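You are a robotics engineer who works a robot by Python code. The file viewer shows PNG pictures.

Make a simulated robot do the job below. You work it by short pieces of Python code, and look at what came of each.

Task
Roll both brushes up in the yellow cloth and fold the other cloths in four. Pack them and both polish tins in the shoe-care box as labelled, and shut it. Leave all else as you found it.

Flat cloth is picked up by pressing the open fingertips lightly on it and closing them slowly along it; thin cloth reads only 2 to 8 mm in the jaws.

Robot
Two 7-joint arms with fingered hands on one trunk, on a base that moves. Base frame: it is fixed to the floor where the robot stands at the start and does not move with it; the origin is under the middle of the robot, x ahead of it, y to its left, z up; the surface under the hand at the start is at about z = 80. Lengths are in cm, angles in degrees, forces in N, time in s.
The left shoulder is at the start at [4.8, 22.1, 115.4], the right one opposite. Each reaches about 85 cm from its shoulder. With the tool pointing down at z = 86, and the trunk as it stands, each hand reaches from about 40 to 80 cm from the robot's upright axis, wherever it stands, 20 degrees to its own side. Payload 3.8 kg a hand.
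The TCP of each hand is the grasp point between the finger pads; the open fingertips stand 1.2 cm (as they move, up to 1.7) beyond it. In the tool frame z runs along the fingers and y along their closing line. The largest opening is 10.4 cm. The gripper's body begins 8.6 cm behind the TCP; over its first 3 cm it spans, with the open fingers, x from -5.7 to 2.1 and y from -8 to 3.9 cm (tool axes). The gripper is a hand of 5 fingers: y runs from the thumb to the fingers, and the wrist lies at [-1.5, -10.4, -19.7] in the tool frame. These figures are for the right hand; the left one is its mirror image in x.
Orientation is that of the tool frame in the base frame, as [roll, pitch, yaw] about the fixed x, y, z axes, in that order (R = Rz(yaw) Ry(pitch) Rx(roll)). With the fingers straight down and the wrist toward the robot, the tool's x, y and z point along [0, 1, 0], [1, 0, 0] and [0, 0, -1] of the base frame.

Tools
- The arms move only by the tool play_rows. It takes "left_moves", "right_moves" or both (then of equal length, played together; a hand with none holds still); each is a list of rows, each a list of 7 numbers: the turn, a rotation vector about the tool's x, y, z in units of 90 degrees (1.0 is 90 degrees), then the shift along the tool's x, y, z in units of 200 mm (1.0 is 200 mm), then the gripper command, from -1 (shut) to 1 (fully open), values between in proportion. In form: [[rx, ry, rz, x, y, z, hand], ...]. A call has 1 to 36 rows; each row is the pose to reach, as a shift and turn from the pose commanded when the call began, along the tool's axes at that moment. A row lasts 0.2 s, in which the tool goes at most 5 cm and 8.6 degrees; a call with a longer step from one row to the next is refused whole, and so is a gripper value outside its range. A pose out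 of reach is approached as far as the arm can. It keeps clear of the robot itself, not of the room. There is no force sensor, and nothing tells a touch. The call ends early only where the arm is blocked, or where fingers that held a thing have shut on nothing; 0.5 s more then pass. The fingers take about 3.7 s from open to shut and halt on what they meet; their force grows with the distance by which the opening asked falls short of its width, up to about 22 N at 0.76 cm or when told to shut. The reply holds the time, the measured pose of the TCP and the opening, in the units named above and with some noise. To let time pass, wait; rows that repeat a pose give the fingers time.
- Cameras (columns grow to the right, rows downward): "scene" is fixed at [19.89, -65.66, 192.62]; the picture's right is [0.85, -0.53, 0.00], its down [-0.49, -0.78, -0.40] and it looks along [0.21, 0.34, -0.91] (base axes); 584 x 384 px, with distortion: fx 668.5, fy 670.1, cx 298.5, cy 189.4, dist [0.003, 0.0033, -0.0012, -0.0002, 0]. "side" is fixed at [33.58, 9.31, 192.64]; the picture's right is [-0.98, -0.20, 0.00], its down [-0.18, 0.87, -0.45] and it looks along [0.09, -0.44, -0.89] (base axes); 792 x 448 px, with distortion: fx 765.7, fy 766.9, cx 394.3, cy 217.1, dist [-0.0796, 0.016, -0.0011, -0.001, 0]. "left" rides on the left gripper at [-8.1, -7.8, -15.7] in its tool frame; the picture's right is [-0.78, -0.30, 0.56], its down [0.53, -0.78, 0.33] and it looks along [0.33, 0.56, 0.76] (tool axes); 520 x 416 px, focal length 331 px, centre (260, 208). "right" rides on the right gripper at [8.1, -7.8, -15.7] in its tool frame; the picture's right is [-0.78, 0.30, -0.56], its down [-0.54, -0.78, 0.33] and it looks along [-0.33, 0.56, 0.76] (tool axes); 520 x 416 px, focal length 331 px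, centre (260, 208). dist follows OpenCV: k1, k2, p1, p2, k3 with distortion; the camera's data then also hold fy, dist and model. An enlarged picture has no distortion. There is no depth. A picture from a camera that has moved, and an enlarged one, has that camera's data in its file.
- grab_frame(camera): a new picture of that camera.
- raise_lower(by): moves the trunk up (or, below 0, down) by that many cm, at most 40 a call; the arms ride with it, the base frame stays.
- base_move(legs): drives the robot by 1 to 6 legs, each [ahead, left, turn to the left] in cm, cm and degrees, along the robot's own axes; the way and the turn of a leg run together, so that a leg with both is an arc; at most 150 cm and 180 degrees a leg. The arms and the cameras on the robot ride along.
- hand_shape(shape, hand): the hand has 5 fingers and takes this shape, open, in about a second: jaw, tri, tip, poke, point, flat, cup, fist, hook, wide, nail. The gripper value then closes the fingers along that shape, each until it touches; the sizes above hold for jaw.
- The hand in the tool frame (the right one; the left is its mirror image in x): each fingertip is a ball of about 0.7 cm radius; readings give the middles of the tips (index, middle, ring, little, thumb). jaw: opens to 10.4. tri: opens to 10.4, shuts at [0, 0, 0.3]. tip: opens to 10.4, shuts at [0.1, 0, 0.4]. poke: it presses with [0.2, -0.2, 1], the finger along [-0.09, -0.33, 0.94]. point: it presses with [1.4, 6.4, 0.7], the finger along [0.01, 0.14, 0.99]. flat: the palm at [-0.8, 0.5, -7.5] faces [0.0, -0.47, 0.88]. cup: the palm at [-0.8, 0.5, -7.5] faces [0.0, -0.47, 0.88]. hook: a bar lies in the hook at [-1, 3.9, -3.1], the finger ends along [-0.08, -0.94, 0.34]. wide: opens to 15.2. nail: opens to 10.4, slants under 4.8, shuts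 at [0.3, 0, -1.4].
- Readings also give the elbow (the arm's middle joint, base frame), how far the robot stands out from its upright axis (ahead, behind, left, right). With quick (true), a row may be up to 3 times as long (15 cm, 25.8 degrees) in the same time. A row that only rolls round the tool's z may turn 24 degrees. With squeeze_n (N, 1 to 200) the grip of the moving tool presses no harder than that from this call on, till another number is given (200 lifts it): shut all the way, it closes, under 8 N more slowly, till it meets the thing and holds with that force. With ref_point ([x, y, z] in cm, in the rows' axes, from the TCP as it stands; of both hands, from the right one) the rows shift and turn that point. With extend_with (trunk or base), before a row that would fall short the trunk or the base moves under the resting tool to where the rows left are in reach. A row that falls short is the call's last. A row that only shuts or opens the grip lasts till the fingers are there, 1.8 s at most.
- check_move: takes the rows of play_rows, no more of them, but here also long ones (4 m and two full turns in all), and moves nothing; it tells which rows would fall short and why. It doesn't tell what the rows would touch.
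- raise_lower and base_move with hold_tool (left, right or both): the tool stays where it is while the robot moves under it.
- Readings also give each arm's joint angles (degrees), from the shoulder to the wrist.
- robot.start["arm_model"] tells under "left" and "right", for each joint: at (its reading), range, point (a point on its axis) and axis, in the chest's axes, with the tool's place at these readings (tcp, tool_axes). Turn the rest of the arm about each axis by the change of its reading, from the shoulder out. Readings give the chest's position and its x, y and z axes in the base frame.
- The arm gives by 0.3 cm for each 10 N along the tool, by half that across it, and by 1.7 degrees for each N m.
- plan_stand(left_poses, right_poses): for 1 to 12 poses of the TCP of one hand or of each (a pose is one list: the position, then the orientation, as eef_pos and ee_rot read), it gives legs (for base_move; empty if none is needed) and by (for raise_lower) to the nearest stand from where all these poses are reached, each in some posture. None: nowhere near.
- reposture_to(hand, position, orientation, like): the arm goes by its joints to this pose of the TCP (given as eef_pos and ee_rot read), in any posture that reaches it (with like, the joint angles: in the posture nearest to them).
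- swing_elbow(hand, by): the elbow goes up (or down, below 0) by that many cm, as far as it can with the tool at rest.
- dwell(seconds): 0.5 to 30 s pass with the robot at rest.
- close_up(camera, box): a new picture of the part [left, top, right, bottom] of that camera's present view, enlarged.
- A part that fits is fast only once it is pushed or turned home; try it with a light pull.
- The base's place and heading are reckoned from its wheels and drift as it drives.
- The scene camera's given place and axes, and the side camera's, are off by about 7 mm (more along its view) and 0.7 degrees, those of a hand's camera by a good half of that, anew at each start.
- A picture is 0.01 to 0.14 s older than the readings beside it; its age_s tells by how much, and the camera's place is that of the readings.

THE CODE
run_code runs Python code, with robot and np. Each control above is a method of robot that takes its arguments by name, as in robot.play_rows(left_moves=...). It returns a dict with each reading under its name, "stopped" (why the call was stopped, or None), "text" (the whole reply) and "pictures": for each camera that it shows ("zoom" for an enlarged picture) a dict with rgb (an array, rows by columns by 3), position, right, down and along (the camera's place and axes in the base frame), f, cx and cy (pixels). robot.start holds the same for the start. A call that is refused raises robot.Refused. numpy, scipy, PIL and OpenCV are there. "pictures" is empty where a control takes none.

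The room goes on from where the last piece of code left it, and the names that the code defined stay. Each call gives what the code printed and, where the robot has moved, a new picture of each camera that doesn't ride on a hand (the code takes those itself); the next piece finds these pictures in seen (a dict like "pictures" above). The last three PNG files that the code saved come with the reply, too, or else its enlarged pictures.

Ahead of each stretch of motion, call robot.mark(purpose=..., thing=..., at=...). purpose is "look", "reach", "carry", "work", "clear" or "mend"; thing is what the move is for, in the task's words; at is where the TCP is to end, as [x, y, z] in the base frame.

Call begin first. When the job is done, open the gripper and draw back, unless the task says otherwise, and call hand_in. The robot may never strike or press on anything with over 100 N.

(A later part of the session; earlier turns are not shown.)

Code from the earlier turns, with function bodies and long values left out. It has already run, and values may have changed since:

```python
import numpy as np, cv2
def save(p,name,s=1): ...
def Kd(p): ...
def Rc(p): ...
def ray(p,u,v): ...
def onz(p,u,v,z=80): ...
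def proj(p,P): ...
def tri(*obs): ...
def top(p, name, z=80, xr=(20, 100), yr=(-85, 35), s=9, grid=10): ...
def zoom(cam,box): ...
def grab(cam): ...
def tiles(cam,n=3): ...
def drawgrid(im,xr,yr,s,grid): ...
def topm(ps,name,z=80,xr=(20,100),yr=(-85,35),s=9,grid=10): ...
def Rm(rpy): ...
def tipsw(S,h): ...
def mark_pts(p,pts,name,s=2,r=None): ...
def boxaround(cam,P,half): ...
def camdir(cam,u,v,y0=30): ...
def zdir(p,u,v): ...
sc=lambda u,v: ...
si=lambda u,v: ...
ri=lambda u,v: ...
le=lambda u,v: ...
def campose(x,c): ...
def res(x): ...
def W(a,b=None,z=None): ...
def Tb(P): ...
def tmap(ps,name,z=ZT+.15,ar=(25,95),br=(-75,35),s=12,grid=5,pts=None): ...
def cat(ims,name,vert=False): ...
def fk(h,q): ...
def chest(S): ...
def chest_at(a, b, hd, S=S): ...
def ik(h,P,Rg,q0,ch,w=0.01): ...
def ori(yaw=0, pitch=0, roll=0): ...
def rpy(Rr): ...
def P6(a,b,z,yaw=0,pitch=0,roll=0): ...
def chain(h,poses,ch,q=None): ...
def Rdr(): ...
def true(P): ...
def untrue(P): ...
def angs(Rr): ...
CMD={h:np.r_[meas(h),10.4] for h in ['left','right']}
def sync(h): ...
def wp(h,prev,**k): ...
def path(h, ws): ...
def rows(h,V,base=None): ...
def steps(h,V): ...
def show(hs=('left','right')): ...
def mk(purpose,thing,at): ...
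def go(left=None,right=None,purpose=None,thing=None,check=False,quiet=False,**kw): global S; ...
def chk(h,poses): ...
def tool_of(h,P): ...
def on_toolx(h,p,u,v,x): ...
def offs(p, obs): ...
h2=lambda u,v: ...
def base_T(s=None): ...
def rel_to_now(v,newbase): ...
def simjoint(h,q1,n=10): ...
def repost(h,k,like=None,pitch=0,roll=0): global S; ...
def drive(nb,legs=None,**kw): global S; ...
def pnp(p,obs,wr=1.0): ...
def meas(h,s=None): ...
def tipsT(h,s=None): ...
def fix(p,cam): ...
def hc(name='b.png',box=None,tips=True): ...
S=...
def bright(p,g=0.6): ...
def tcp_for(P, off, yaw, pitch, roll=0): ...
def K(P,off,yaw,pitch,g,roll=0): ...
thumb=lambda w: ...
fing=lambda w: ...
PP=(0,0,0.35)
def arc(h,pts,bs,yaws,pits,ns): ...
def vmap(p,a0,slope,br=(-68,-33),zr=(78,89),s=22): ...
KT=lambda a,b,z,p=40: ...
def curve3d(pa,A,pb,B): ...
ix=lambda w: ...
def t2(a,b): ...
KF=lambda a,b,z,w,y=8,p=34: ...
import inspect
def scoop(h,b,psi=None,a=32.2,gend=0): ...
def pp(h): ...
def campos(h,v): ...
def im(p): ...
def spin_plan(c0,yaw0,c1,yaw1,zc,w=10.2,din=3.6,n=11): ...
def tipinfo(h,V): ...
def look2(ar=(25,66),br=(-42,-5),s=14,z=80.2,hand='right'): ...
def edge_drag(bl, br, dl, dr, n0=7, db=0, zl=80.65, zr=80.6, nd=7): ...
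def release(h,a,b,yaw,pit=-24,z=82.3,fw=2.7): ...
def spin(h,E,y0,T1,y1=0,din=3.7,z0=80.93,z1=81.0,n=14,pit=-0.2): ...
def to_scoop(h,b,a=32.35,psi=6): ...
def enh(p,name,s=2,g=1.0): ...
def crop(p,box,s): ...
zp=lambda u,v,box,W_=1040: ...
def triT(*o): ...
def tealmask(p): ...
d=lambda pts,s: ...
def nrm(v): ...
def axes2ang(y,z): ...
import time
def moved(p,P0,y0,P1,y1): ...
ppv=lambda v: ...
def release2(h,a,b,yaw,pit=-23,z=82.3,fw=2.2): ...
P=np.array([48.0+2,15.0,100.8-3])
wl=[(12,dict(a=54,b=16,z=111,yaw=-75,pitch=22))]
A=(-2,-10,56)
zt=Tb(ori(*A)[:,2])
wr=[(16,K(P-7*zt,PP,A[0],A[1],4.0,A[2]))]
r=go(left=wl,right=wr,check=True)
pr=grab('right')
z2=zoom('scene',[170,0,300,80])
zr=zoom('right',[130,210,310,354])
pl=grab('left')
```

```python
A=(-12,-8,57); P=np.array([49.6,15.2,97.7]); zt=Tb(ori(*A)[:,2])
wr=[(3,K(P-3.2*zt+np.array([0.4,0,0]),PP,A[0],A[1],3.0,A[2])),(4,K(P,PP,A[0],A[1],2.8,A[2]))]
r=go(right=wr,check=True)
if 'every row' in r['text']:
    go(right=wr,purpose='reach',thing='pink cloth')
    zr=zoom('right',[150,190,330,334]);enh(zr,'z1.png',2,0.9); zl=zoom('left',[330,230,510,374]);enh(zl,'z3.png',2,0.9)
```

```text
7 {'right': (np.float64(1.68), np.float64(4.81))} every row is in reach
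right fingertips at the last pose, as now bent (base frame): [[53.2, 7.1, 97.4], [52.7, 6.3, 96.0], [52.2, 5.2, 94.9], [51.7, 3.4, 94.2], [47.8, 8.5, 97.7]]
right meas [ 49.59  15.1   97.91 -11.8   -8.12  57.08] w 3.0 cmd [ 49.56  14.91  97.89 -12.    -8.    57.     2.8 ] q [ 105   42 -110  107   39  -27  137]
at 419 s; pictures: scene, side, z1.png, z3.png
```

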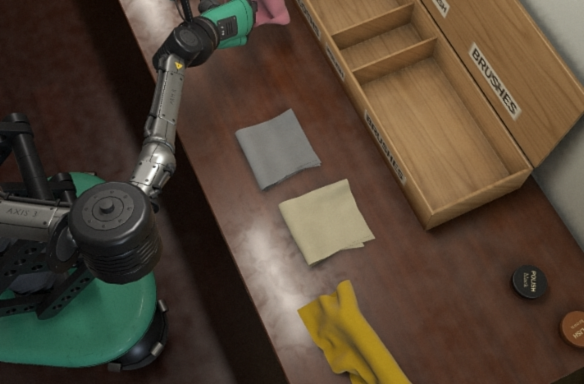

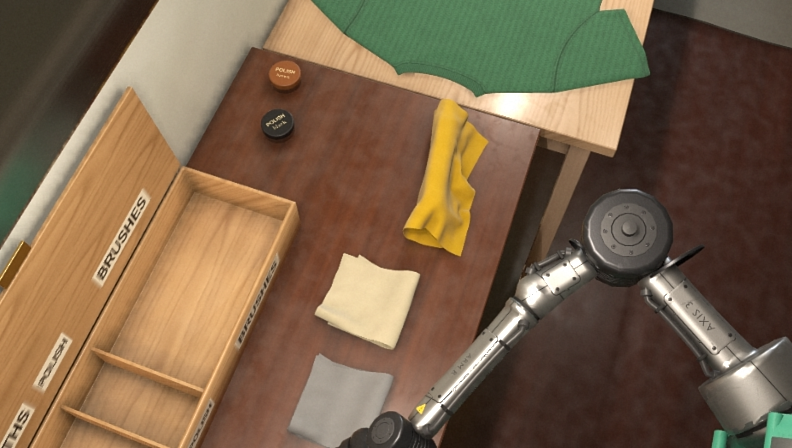

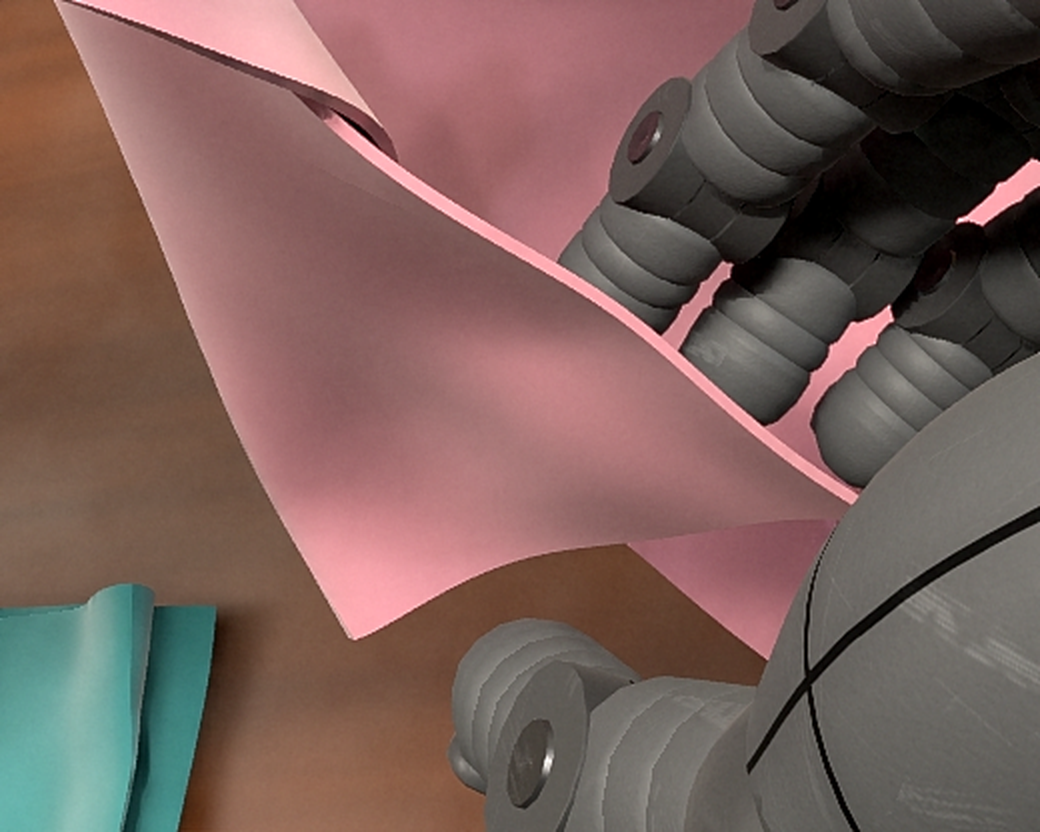

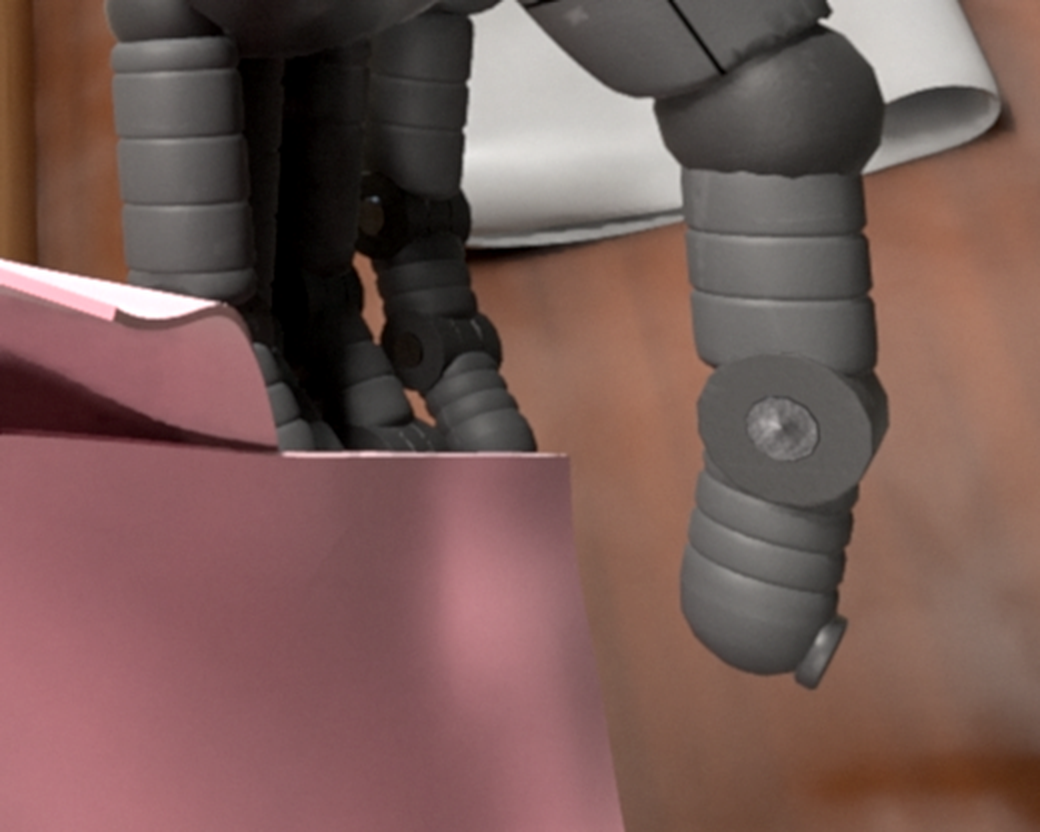

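```python
go(right=[(6,dict(g=0)),(1,dict(g=0))],purpose='reach',thing='pink cloth',squeeze_n=15)
zr=zoom('right',[150,190,330,334]);enh(zr,'z1.png',1.5,0.9)
wr=[(7,dict(a=49.5,b=8.5,z=105,yaw=18,pitch=8,roll=30)),(8,dict(a=50,b=7,z=114.5,yaw=55,pitch=25,roll=0))]
wl=[(7,dict(a=54,b=21.5,z=106,yaw=-68,pitch=22)),(8,dict(a=52,b=17.5,z=102.5,yaw=-60,pitch=20,g=0)),(3,dict(a=51.7,b=18.3,z=103,g=1.7)),(3,dict(a=50,b=22,z=105,yaw=-55,g=3.3)),(5,dict(a=46,b=29,z=103,yaw=-45,pitch=24,g=3.3))]
VL=path('left',wl);VR=path('right',wr)
print([round(float(np.linalg.norm(campos('left',a)-campos('right',b))),1) for a,b in zip(VL,VR)],[round(float(np.linalg.norm(ppv(a)-ppv(b))),1) for a,b in zip(VL,VR)])
r=go(left=wl,right=wr,check=True)
chain('right',[tuple(float(x) for x in v[:6].round(0)) for v in VR[2::3]],chest(S))
chain('left',[tuple(float(x) for x in v[:6].round(0)) for v in VL[3::4]],chest(S))
```

```text
right meas [ 49.57  15.08  97.93 -11.8   -8.12  57.08] w 0.36 cmd [ 49.56  14.91  97.89 -12.    -8.    57.     0.  ] q [ 105   42 -110  107   39  -27  137]
[21.1, 21.6, 22.6, 23.7, 24.9, 25.9, 26.4, 26.4, 26.2, 26.0, 25.9, 25.9, 25.9, 26.2, 26.5] [12.8, 11.9, 11.4, 11.5, 12.2, 13.0, 13.5, 13.6, 13.6, 13.6, 13.8, 14.2, 14.8, 15.4, 15.9]
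26 {'left': (np.float64(1.97), np.float64(2.59)), 'right': (np.float64(1.63), np.float64(7.14))} every row is in reach
left fingertips at the last pose, as now bent (base frame): [[49.8, 20.6, 103.0], [50.9, 21.9, 103.0], [52.1, 23.0, 103.0], [53.1, 24.2, 104.3], [49.5, 21.9, 102.9]]
right fingertips at the last pose, as now bent (base frame): [[49.9, 0.6, 114.1], [51.2, -0.7, 114.2], [52.1, -2.1, 114.3], [53.1, -3.4, 115.5], [49.7, -0.5, 114.0]]
r (50.0, 12.0, 100.0, -1.0, -2.0, 47.0) [ 118.   39. -120.  102.   70.  -19.  101.] 0.09 [ 20. -28. 123.]
r (50.0, 9.0, 104.0, 13.0, 6.0, 34.0) [ 117.   44. -109.   99.   94.  -29.   55.] 0.06 [ 19. -29. 122.]
r (50.0, 8.0, 107.0, 28.0, 13.0, 22.0) [ 116.   45. -103.   97.  102.  -35.   28.] 0.03 [ 18. -30. 122.]
r (50.0, 7.0, 112.0, 44.0, 20.0, 9.0) [116.  47. -95.  96. 108. -39.   5.] 0.02 [ 18. -30. 122.]
r (50.0, 7.0, 114.0, 55.0, 25.0, 0.0) [114.  48. -91.  96. 111. -38. -10.] 0.01 [ 18. -31. 121.]
l (54.0, 20.0, 108.0, -71.0, 22.0, 0.0) [101.  42. -84.  72. 132. -56. -51.] 0.01 [ 20.  51. 117.]
l (54.0, 21.0, 105.0, -67.0, 22.0, 0.0) [ 99.  46. -86.  77. 130. -50. -49.] 0.01 [ 19.  52. 116.]
l (53.0, 19.0, 103.0, -62.0, 21.0, 0.0) [101.  47. -91.  85. 124. -41. -38.] 0.01 [ 19.  53. 117.]
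l (52.0, 18.0, 103.0, -60.0, 20.0, 0.0) [103.  48. -94.  90. 119. -38. -31.] 0.01 [ 19.  53. 117.]
l (51.0, 21.0, 105.0, -57.0, 20.0, 0.0) [106.  54. -94.  94. 118. -39. -27.] 0.01 [ 16.  55. 118.]
l (47.0, 27.0, 104.0, -48.0, 22.0, 0.0) [108.  70. -97. 110. 107. -33. -15.] 0.02 [ 10.  59. 117.]
at 423 s; pictures: scene, side, z1.png
```

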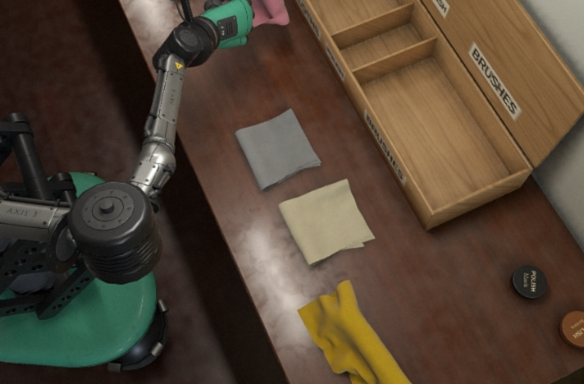

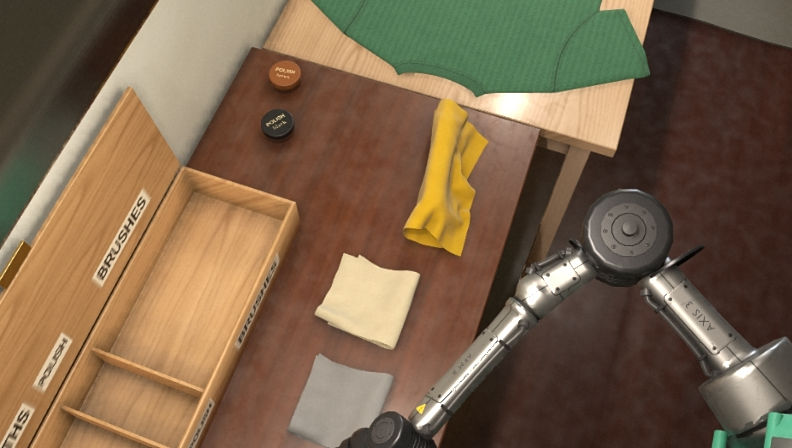

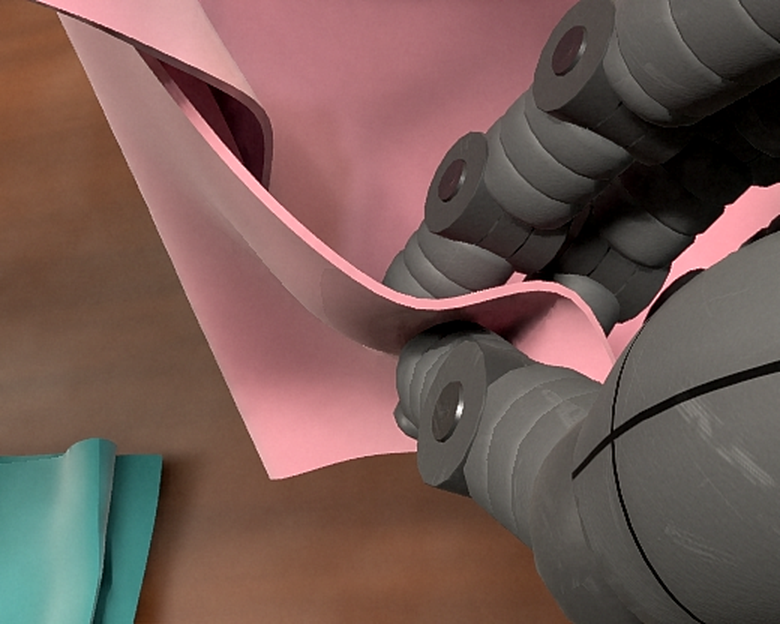

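```python
wr=[(7,dict(a=49.5,b=9.5,z=105,yaw=18,pitch=8,roll=30)),(3,dict(a=49.7,b=8.8,z=107.5,yaw=28,pitch=13,roll=21)),(8,dict(a=50,b=7,z=114.5,yaw=55,pitch=25,roll=0))]
wl=[(6,dict(a=53.5,b=19.5,z=106,yaw=-68,pitch=20,g=0)),(4,dict(a=53,b=19.3,z=104,yaw=-64,pitch=18,g=2.0)),(4,dict(a=51,b=23.5,z=106,yaw=-56,g=3.3)),(6,dict(a=46,b=29,z=103,yaw=-45,pitch=24,g=3.3))]
VL=path('left',wl);VR=path('right',wr)
print([round(float(np.linalg.norm(ppv(a)-ppv(b))),1) for a,b in zip(VL,VR)],VL[:,6].round(1))
r=go(left=wl,right=wr,check=True)
if 'every row' in r['text']: go(left=wl,right=wr,purpose='work',thing='pink cloth')
```

```text
[12.7, 11.5, 10.4, 9.9, 9.9, 10.2, 10.5, 10.7, 11.0, 11.3, 12.1, 13.4, 14.9, 16.4, 18.0, 19.7, 21.5, 23.1] [0.  0.  0.  0.  0.  0.  0.2 0.8 1.5 2.  2.4 2.8 3.2 3.3 3.3 3.3 3.3 3.3 3.3 3.3]
20 {'left': (np.float64(1.65), np.float64(2.51)), 'right': (np.float64(1.52), np.float64(7.23))} every row is in reach
left fingertips at the last pose, as now bent (base frame): [[49.8, 20.6, 103.0], [50.9, 21.9, 103.0], [52.1, 23.0, 103.0], [53.1, 24.2, 104.3], [49.5, 21.9, 102.9]]
right fingertips at the last pose, as now bent (base frame): [[49.9, 0.6, 114.1], [51.2, -0.7, 114.2], [52.1, -2.1, 114.3], [53.1, -3.4, 115.5], [49.7, -0.5, 114.0]]
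left meas [ 46.01  29.21 103.02 -44.71  24.2   -0.22] w 3.24 cmd [ 46.   29.  103.  -45.   24.    0.    3.3] q [ 111   73 -103  114  103  -28  -10]
right meas [ 49.95   7.13 114.5   55.25  24.8   -0.11] w 0.33 cmd [ 50.    7.  114.5  55.   25.    0.    0. ] q [121  50 -99  97 118 -36 -14]
at 429 s; pictures: scene, side
```

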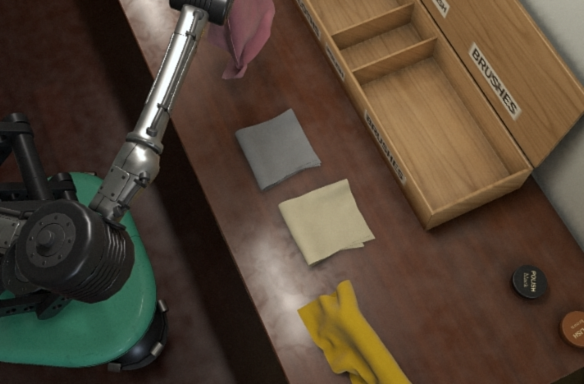

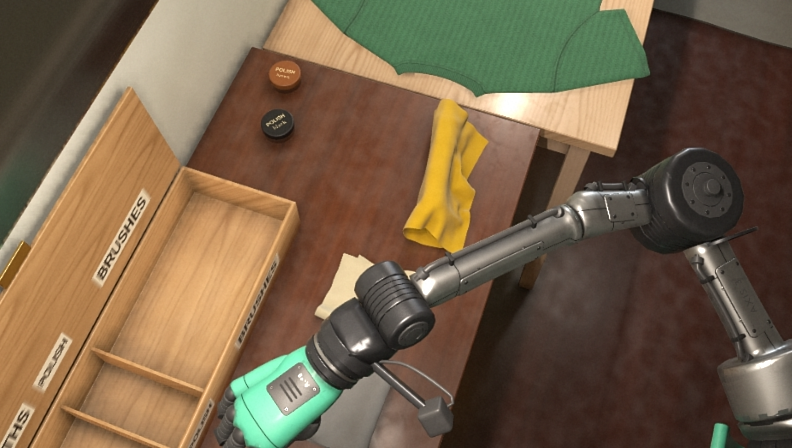

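```python
time.sleep(2)
pl=grab('left');enh(pl,'left.png',2,0.8);z2=zoom('scene',[170,0,320,100]);enh(z2,'z2.png',1.6,0.8);pr=grab('right');enh(pr,'right.png',1.5,0.8)
```

```text
at 432 s; pictures: left.png, z2.png, right.png
```

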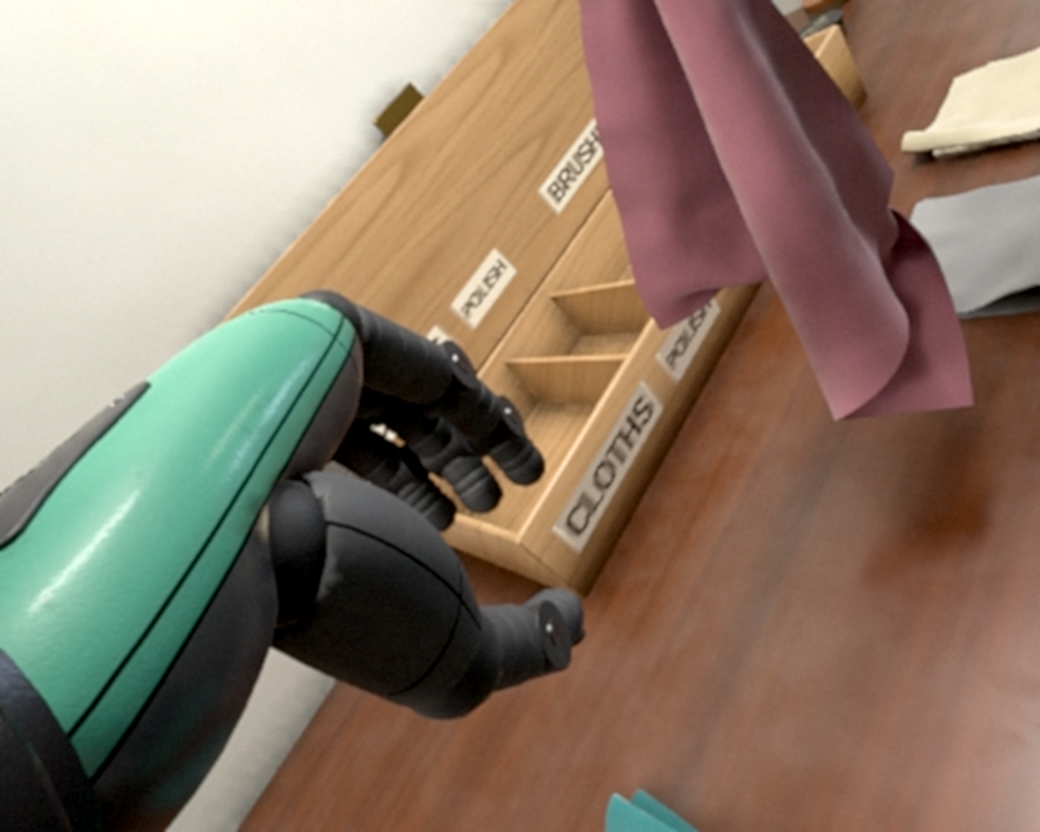

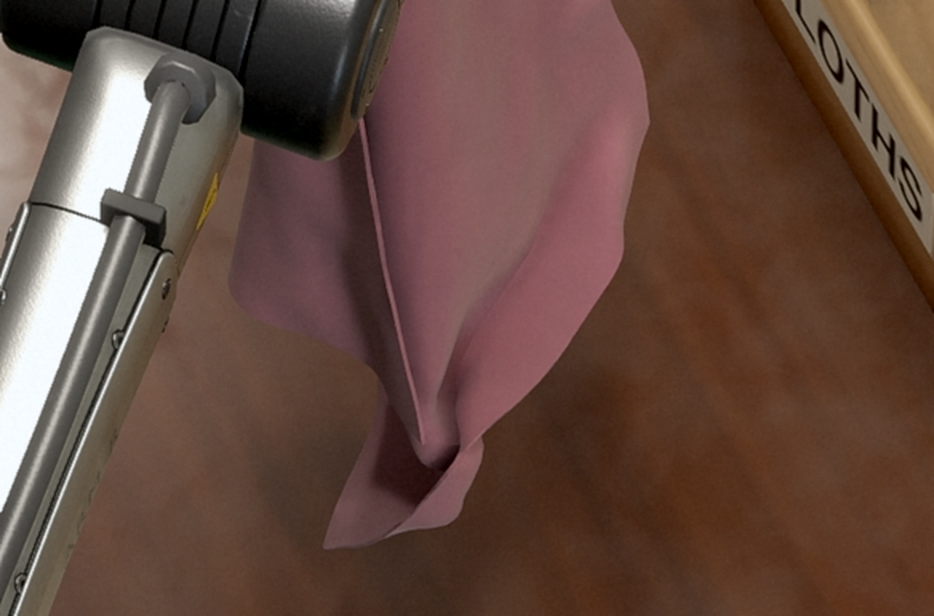

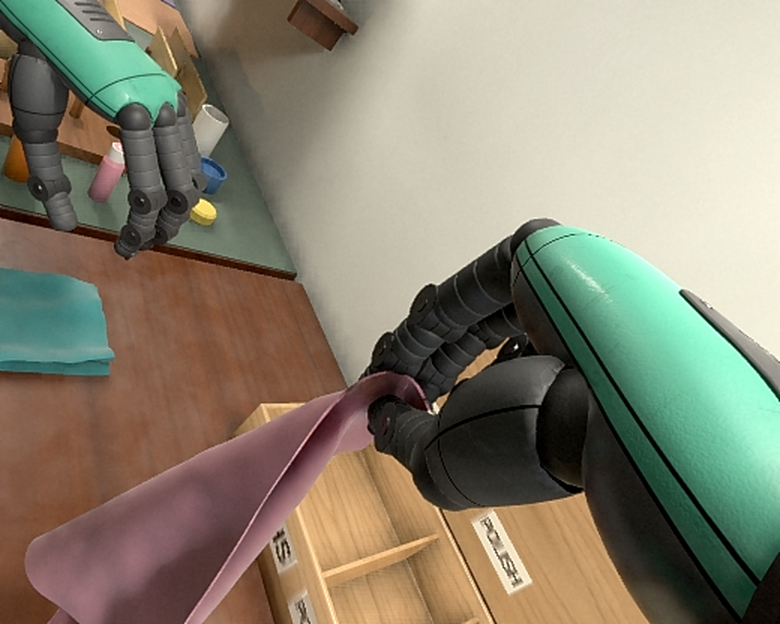

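```python
zl=zoom('left',[280,0,520,220]);enh(zl,'z1.png',2,0.7)
z2=zoom('scene',[190,0,290,95]);enh(z2,'z2.png',1.8,0.7)
zr=zoom('right',[0,230,300,416]);enh(zr,'z3.png',2,0.7)
print(zl['rgb'].shape,z2['rgb'].shape)
```

```text
(416, 520, 3) (385, 584, 3)
at 436 s; pictures: z1.png, z2.png, z3.png
```

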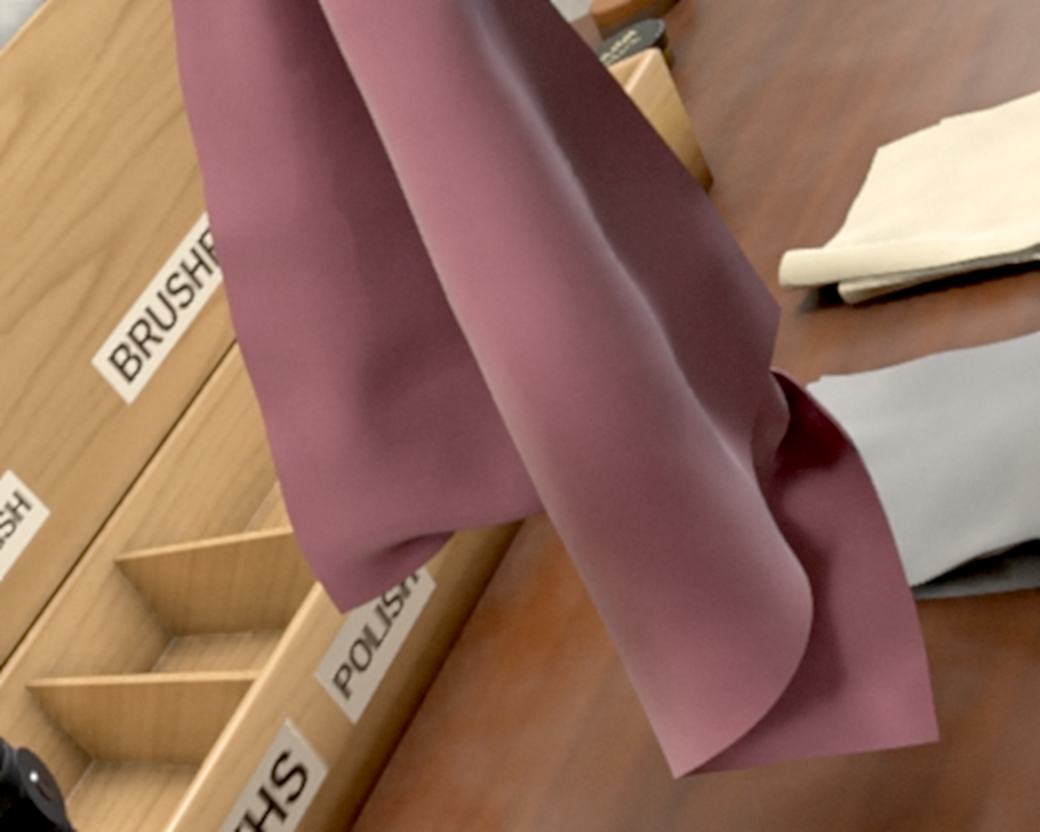

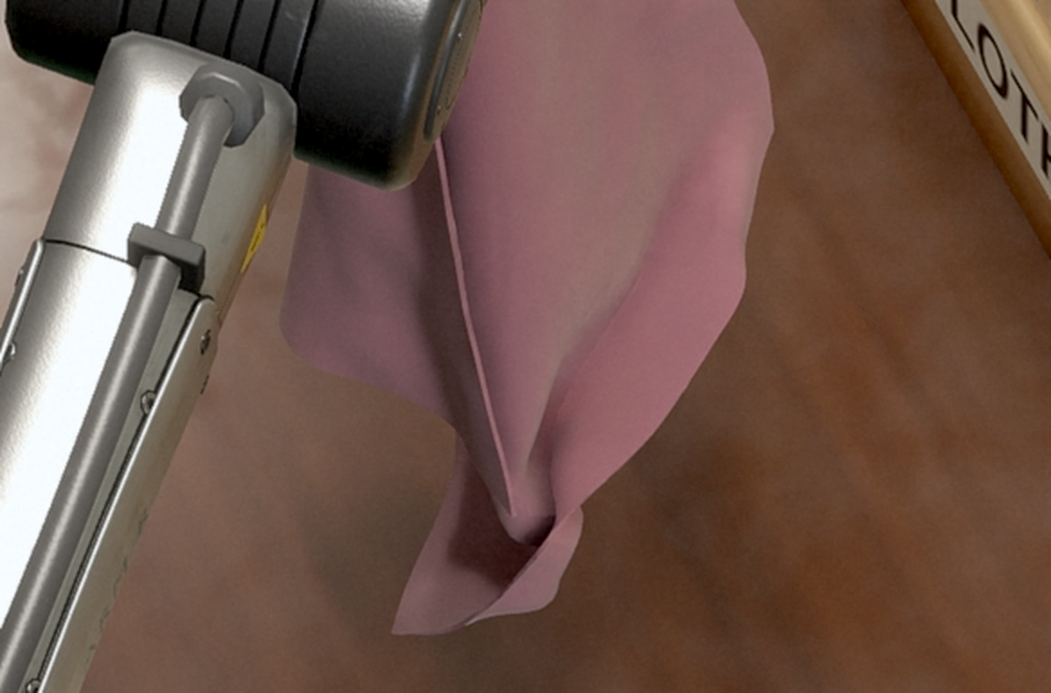

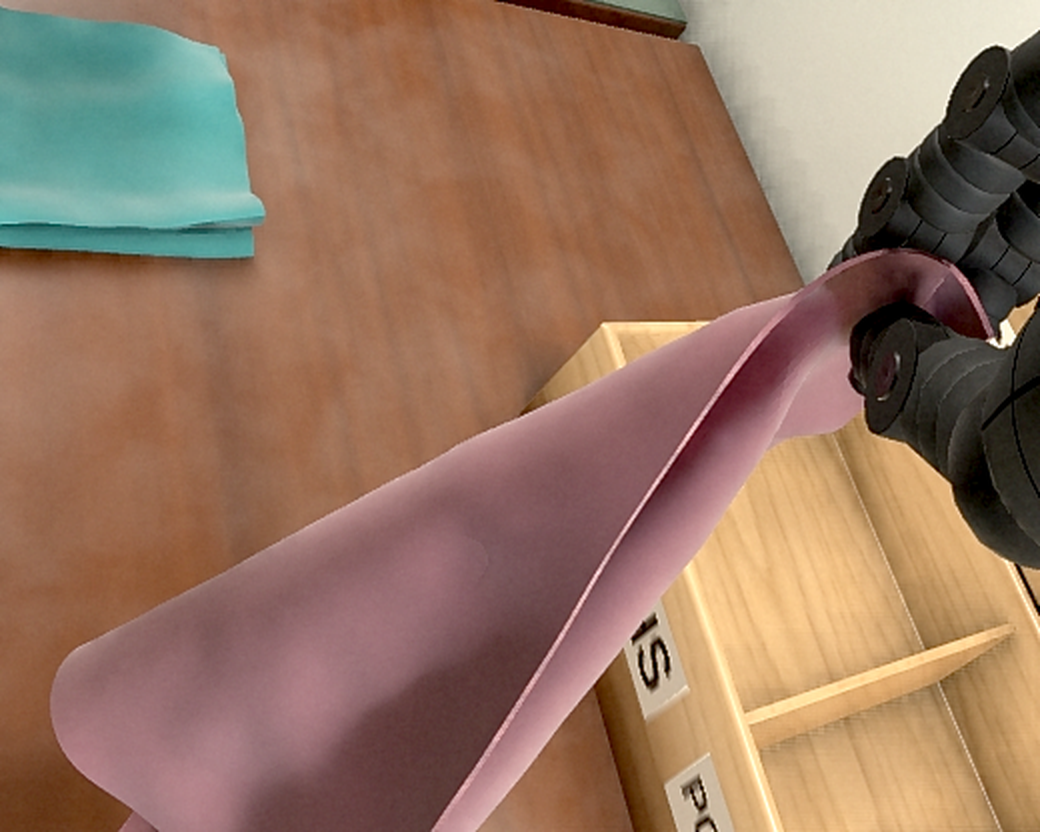

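```python
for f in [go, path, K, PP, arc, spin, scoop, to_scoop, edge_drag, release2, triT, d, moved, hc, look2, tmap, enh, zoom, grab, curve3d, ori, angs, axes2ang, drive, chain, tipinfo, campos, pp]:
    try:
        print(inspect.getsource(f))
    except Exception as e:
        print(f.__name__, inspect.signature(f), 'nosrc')
print(CMD)
print(triT((zl,*d([(780,312)],2)[0]),(z2,*d([(513,515)],1.8)[0])))
print(triT((zl,*d([(342,612)],2)[0]),(z2,*d([(773,130)],1.8)[0])))
print(triT((zl,*d([(938,740)],2)[0]),(z2,*d([(392,633)],1.8)[0])))
```

```text
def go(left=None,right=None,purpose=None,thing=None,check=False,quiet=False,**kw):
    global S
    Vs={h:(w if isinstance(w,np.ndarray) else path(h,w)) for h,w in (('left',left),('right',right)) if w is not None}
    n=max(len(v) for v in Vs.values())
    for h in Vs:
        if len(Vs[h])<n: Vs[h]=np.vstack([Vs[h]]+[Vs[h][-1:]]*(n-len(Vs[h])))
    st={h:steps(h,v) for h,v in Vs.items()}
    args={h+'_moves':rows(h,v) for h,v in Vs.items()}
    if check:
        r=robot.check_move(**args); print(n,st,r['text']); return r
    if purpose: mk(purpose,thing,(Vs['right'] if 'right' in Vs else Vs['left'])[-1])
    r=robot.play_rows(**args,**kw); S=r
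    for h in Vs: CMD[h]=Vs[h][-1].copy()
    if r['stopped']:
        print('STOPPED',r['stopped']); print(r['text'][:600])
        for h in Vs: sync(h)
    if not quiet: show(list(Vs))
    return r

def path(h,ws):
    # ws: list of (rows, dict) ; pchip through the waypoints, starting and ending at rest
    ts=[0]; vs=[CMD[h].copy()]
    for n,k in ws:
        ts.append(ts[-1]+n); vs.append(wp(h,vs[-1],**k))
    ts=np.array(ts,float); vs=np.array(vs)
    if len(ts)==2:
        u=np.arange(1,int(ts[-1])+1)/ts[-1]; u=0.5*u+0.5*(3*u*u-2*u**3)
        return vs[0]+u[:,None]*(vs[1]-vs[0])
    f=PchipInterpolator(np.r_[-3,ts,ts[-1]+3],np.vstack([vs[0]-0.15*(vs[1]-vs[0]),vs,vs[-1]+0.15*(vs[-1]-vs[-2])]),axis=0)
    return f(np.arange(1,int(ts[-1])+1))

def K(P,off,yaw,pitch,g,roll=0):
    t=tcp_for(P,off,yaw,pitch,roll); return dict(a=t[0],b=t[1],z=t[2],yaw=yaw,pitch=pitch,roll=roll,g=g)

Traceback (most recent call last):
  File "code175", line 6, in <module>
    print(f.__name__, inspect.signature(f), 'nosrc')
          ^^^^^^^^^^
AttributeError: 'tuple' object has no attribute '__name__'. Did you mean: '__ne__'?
at 436 s; pictures: none, as the robot has not moved
```

```python
print('PP',PP)
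print(CMD)
print(triT((zl,*d([(780,312)],2)[0]),(z2,*d([(513,515)],1.8)[0])))
print(triT((zl,*d([(342,612)],2)[0]),(z2,*d([(773,130)],1.8)[0])))
print(triT((zl,*d([(938,740)],2)[0]),(z2,*d([(392,633)],1.8)[0])))
```

```text
PP (0, 0, 0.35)
{'left': array([ 46. ,  29. , 103. , -45. ,  24. ,   0. ,   3.3]), 'right': array([ 50. ,   7. , 114.5,  55. ,  25. ,   0. ,   0. ])}
(array([46.7,  2. , 94.6]), [0.15, 0.15])
(array([57.3, 10.6, 93.4]), [0.25, 0.25])
(array([44.5,  7.3, 83.4]), [0.18, 0.18])
at 436 s; pictures: none, as the robot has not moved
```

```python
ps=grab('scene'); pl=grab('left'); pr=grab('right')
I1=enh(z2,None,1.8); I2=enh(zl,None,2)
I1.save('a.png'); I2.save('b.png')
cat([enh(ps,None,1.3),enh(pl,None,1.2),enh(pr,None,1.2)],'c.png')
print(pp('right'))
```

```text
[ 50.03   7.25 114.18]
at 437 s; pictures: a.png, b.png
```

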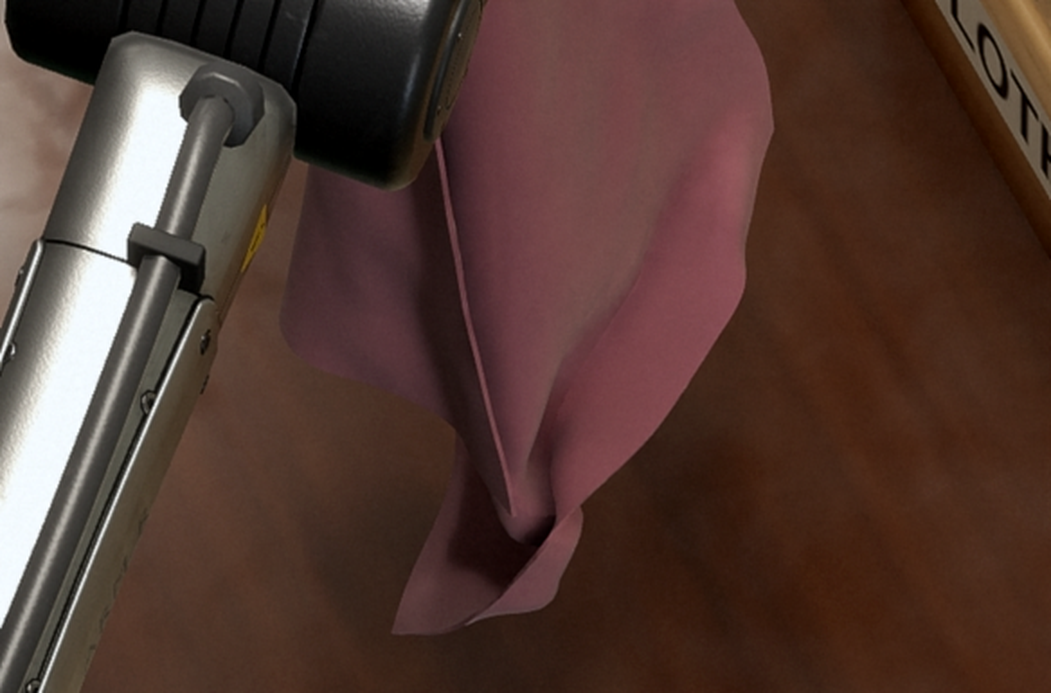

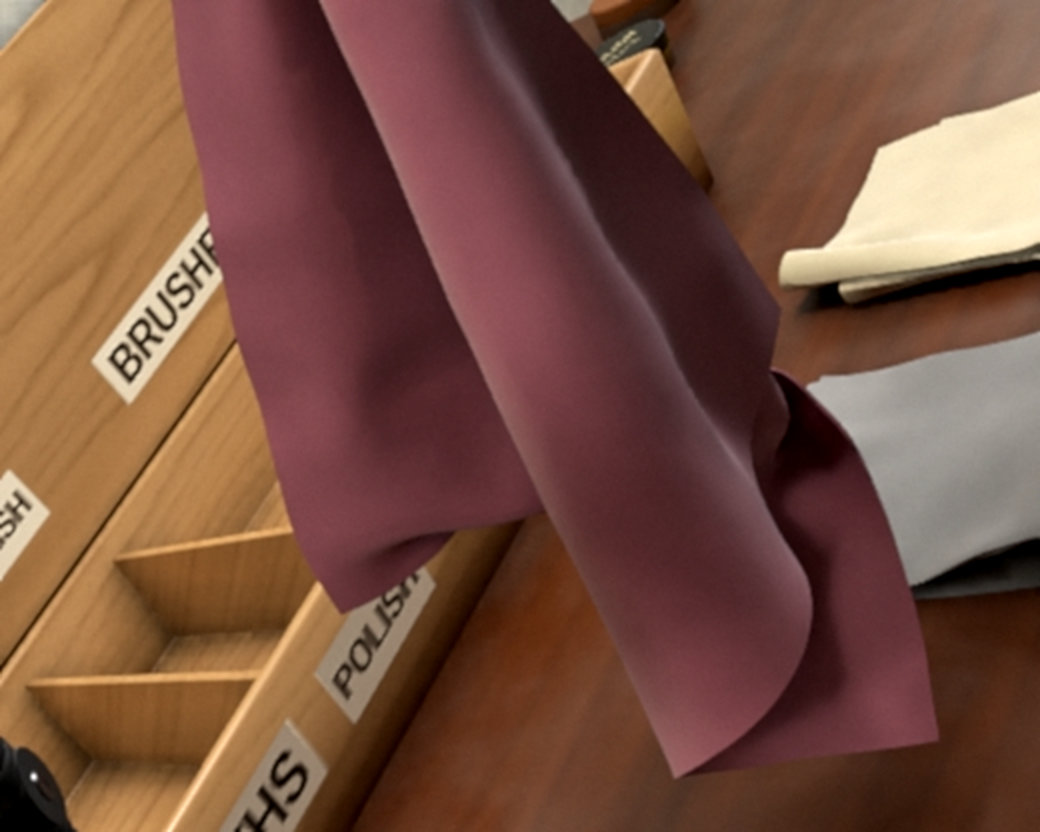

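```python
enh(ps,'a.png',1.8); enh(pl,'b.png',1.8); enh(pr,'c.png',1.8)
```

```text
at 437 s; pictures: a.png, b.png, c.png
```

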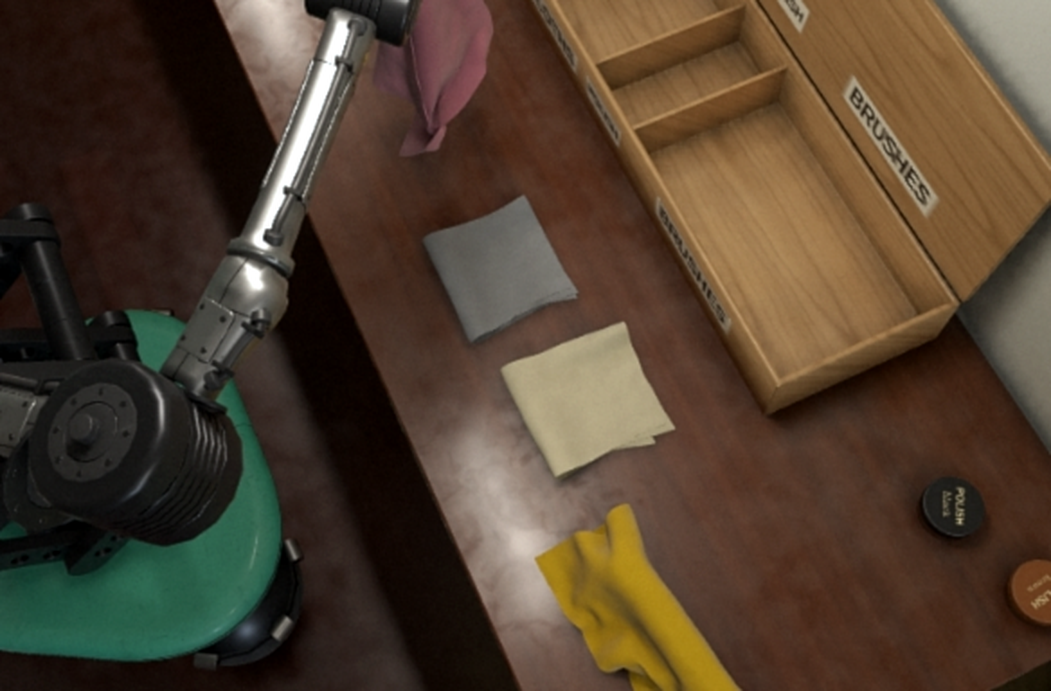

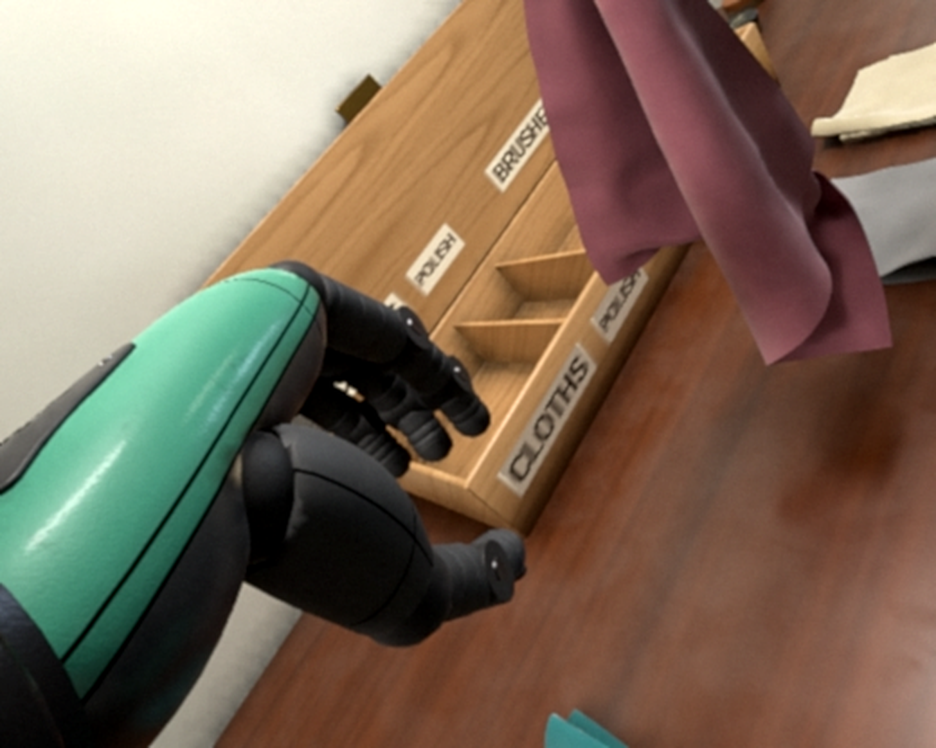

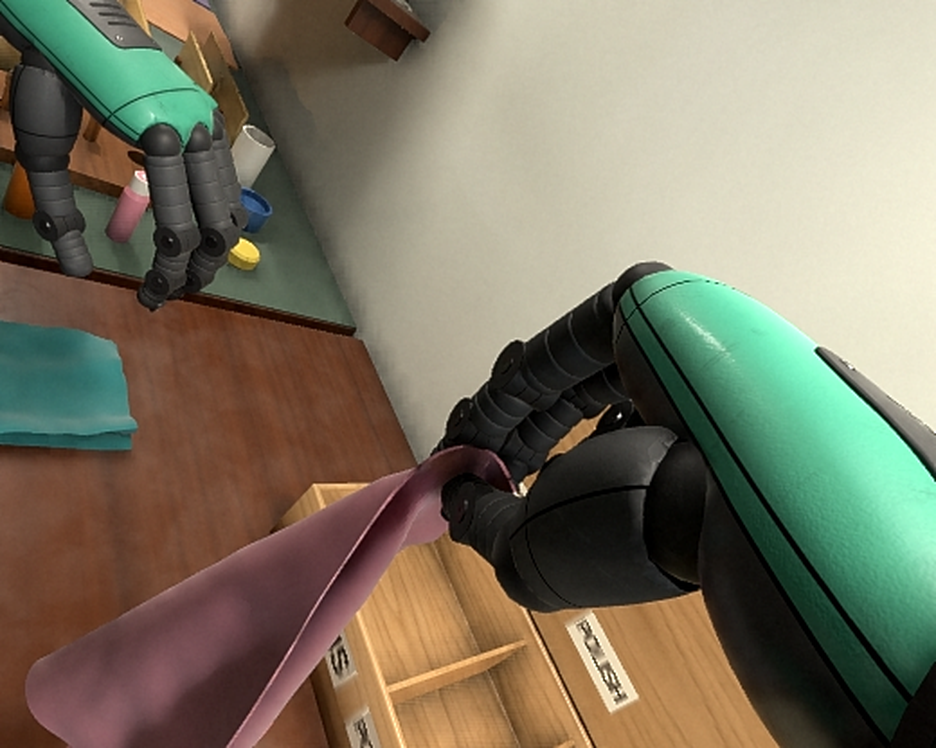

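```python
E=curve3d(zl,d([(780,312),(776,345),(768,390),(757,440),(760,490),(800,570),(805,640),(760,715),(677,776)],2),z2,d([(513,515),(480,470),(440,415),(385,392),(330,375),(295,355),(283,330),(283,290)],1.8))
H=curve3d(zl,d([(780,312),(720,225),(650,125),(590,45)],2),z2,d([(513,515),(490,420),(470,320),(450,220),(437,140)],1.8))
ch=chest(S)
chain('right',[(50,7,114.5,55,25,0),(52,4,116,25,25,0),(54,1,117,-5,25,0),(56,-2,117,-25,25,0),(56,-4,117,-45,25,0),(56,-4,117,-60,25,0)],ch)
chain('left',[(46,29,103,-45,24,0),(46,24,101,-15,12,-25),(46,18,100,20,0,-55),(46,8,99,50,0,-66),(52,1,98,55,0,-66),(52,1,98,70,0,-66)],ch)
```

```text
(389.75, 155.75) [46.1  3.5 95.5] [0.0, 0.0] [258. 249.]
(387.75, 172.25) [45.7  4.9 95.5] [0.0, 0.0] [238. 228.]
(383.75, 194.75) [46.1  5.3 94.6] [0.01, 0.01] [244. 230.]
(378.25, 219.75) [46.4  6.  93.6] [0.1, 0.1] [244. 230.]
(379.75, 244.75) [46.5  6.7 92.6] [0.04, 0.04] [244. 230.]
(399.75, 284.75) [45.1  8.9 91.8] [0.01, 0.01] [198. 213.]
(402.25, 319.75) [45.1 10.1 90.6] [0.0, 0.0] [191. 210.]
(379.75, 357.25) [47.7  9.2 86.7] [0.0, 0.0] [261. 253.]
(338.25, 387.75) [48.4 11.3 86.6] [0.88, 0.88] [244. 230.]
(389.75, 155.75) [46.7  2.4 94.8] [0.0, 0.0] [282. 273.]
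(359.75, 112.25) [46.7  3.2 98.2] [0.0, 0.0] [268. 212.]
(324.75, 62.25) [ 46.8   4.  101.5] [0.01, 0.01] [255. 147.]
(294.75, 22.25) [ 46.9   4.6 104. ] [0.01, 0.01] [246.  98.]
r (50, 7, 114.5, 55, 25, 0) [ 121.   47. -100.   96.  118.  -35.  -13.] 0.0 [ 17. -31. 124.]
r (52, 4, 116, 25, 25, 0) [ 126.   47. -100.  105.   70.  -45.   47.] 0.06 [ 16. -31. 125.]
r (54, 1, 117, -5, 25, 0) [ 130.   37. -103.  101.   57.  -70.   77.] 0.02 [ 18. -26. 128.]
r (56, -2, 117, -25, 25, 0) [ 130.   28. -106.   91.   56.  -85.   87.] 0.01 [ 20. -23. 129.]
r (56, -4, 117, -45, 25, 0) [ 129.   19. -108.   79.   58.  -99.   95.] 0.01 [ 22. -18. 129.]
r (56, -4, 117, -60, 25, 0) [ 126.    9. -109.   64.   60. -108.   99.] 0.01 [ 23. -13. 128.]
l (46, 29, 103, -45, 24, 0) [ 111.   75. -102.  114.  105.  -29.  -14.] 0.01 [  7.  61. 117.]
l (46, 24, 101, -15, 12, -25) [ 110.   67. -103.  115.   82.  -33.   44.] 0.06 [ 11.  59. 118.]
l (46, 18, 100, 20, 0, -55) [ 83.  63. -84. 125.  32. -41. 125.] 0.08 [ 12.  58. 112.]
l (46, 8, 99, 50, 0, -66) [ 74.  29. -85. 119.  -3. -90. 161.] 0.03 [ 22.  45. 105.]
l (52, 1, 98, 55, 0, -66) [ 75.  10. -85.  95.  -3. -88. 162.] 0.01 [ 24.  35. 104.]
l (52, 1, 98, 70, 0, -66) [  74.   -1.  -84.   83.   -5. -102.  166.] 0.01 [ 24.  30. 104.]
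at 437 s; pictures: none, as the robot has not moved
```

```python
R_=[(18,dict(a=56,b=-3,z=117,yaw=-40,pitch=25))]
L_=[(11,dict(a=43,b=24,z=103,yaw=0,pitch=10,roll=-32,g=3.4)),(11,dict(a=43.5,b=10,z=103,yaw=45,pitch=0,roll=-62,g=3.4))]
go(left=L_,right=R_,check=True)
print(campos('left',path('left',L_)[-1]),campos('right',path('right',R_)[-1]))
```

```text
22 {'left': (np.float64(1.53), np.float64(5.27)), 'right': (np.float64(0.83), np.float64(6.58))} every row is in reach
left fingertips at the last pose, as now bent (base frame): [[47.0, 4.1, 103.2], [46.5, 4.8, 101.7], [45.9, 5.7, 100.5], [44.9, 7.2, 99.7], [43.0, 1.5, 102.8]]
right fingertips at the last pose, as now bent (base frame): [[55.6, -11.3, 116.7], [54.3, -12.5, 116.7], [52.8, -13.3, 116.8], [51.4, -14.1, 118.0], [54.4, -11.2, 116.6]]
[ 30.87138575  11.59774847 117.52257904] [ 50.70847107  12.01391902 127.93260981]
at 437 s; pictures: scene, side
```

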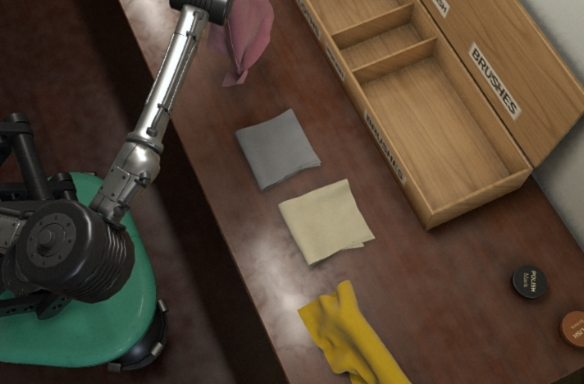

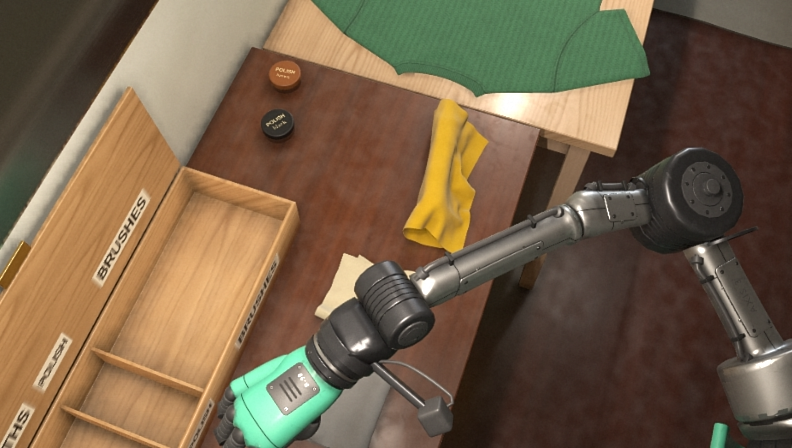

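```python
go(left=L_,right=R_,purpose='reach',thing='second corner of the pink cloth')
time.sleep(2.3)
pl=grab('left'); ps=grab('scene'); pr=grab('right'); pd_=grab('side')
mark_pts(pl,W(tipsT('left')[[0,4]]),'a.png',s=1.8,r=.7); enh(ps,'b.png',1.8); enh(pr,'c.png',1.8)
print(S['left_joint angles'],S['right_joint angles'])
```

```text
left meas [ 43.6   10.25 103.05  44.98  -0.33 -62.  ] w 3.39 cmd [ 43.5  10.  103.   45.    0.  -62.    3.4] q [ 89  35 -90 127  13 -88 162]
right meas [ 55.98  -2.72 116.98 -39.71  24.9   -0.22] w 0.21 cmd [ 56.  -3. 117. -40.  25.   0.   0.] q [ 140   19 -122   86   69  -87   99]
Traceback (most recent call last):
  File "code181", line 5, in <module>
    mark_pts(pl,W(tipsT('left')[[0,4]]),'a.png',s=1.8,r=.7); enh(ps,'b.png',1.8); enh(pr,'c.png',1.8)
    ~~~~~~~~^^^^^^^^^^^^^^^^^^^^^^^^^^^^^^^^^^^^^^^^^^^^^^^
  File "code5", line 6, in mark_pts
    I=Image.fromarray(np.asarray(p['rgb']).astype(np.uint8)); I=I.resize((I.width*s,I.height*s),Image.LANCZOS); D=ImageDraw.Draw(I)
                                                                ~~~~~~~~^^^^^^^^^^^^^^^^^^^^^^^^^^^^^^^^^^^^^^
TypeError: 'float' object cannot be interpreted as an integer
at 443 s; pictures: scene, side
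```

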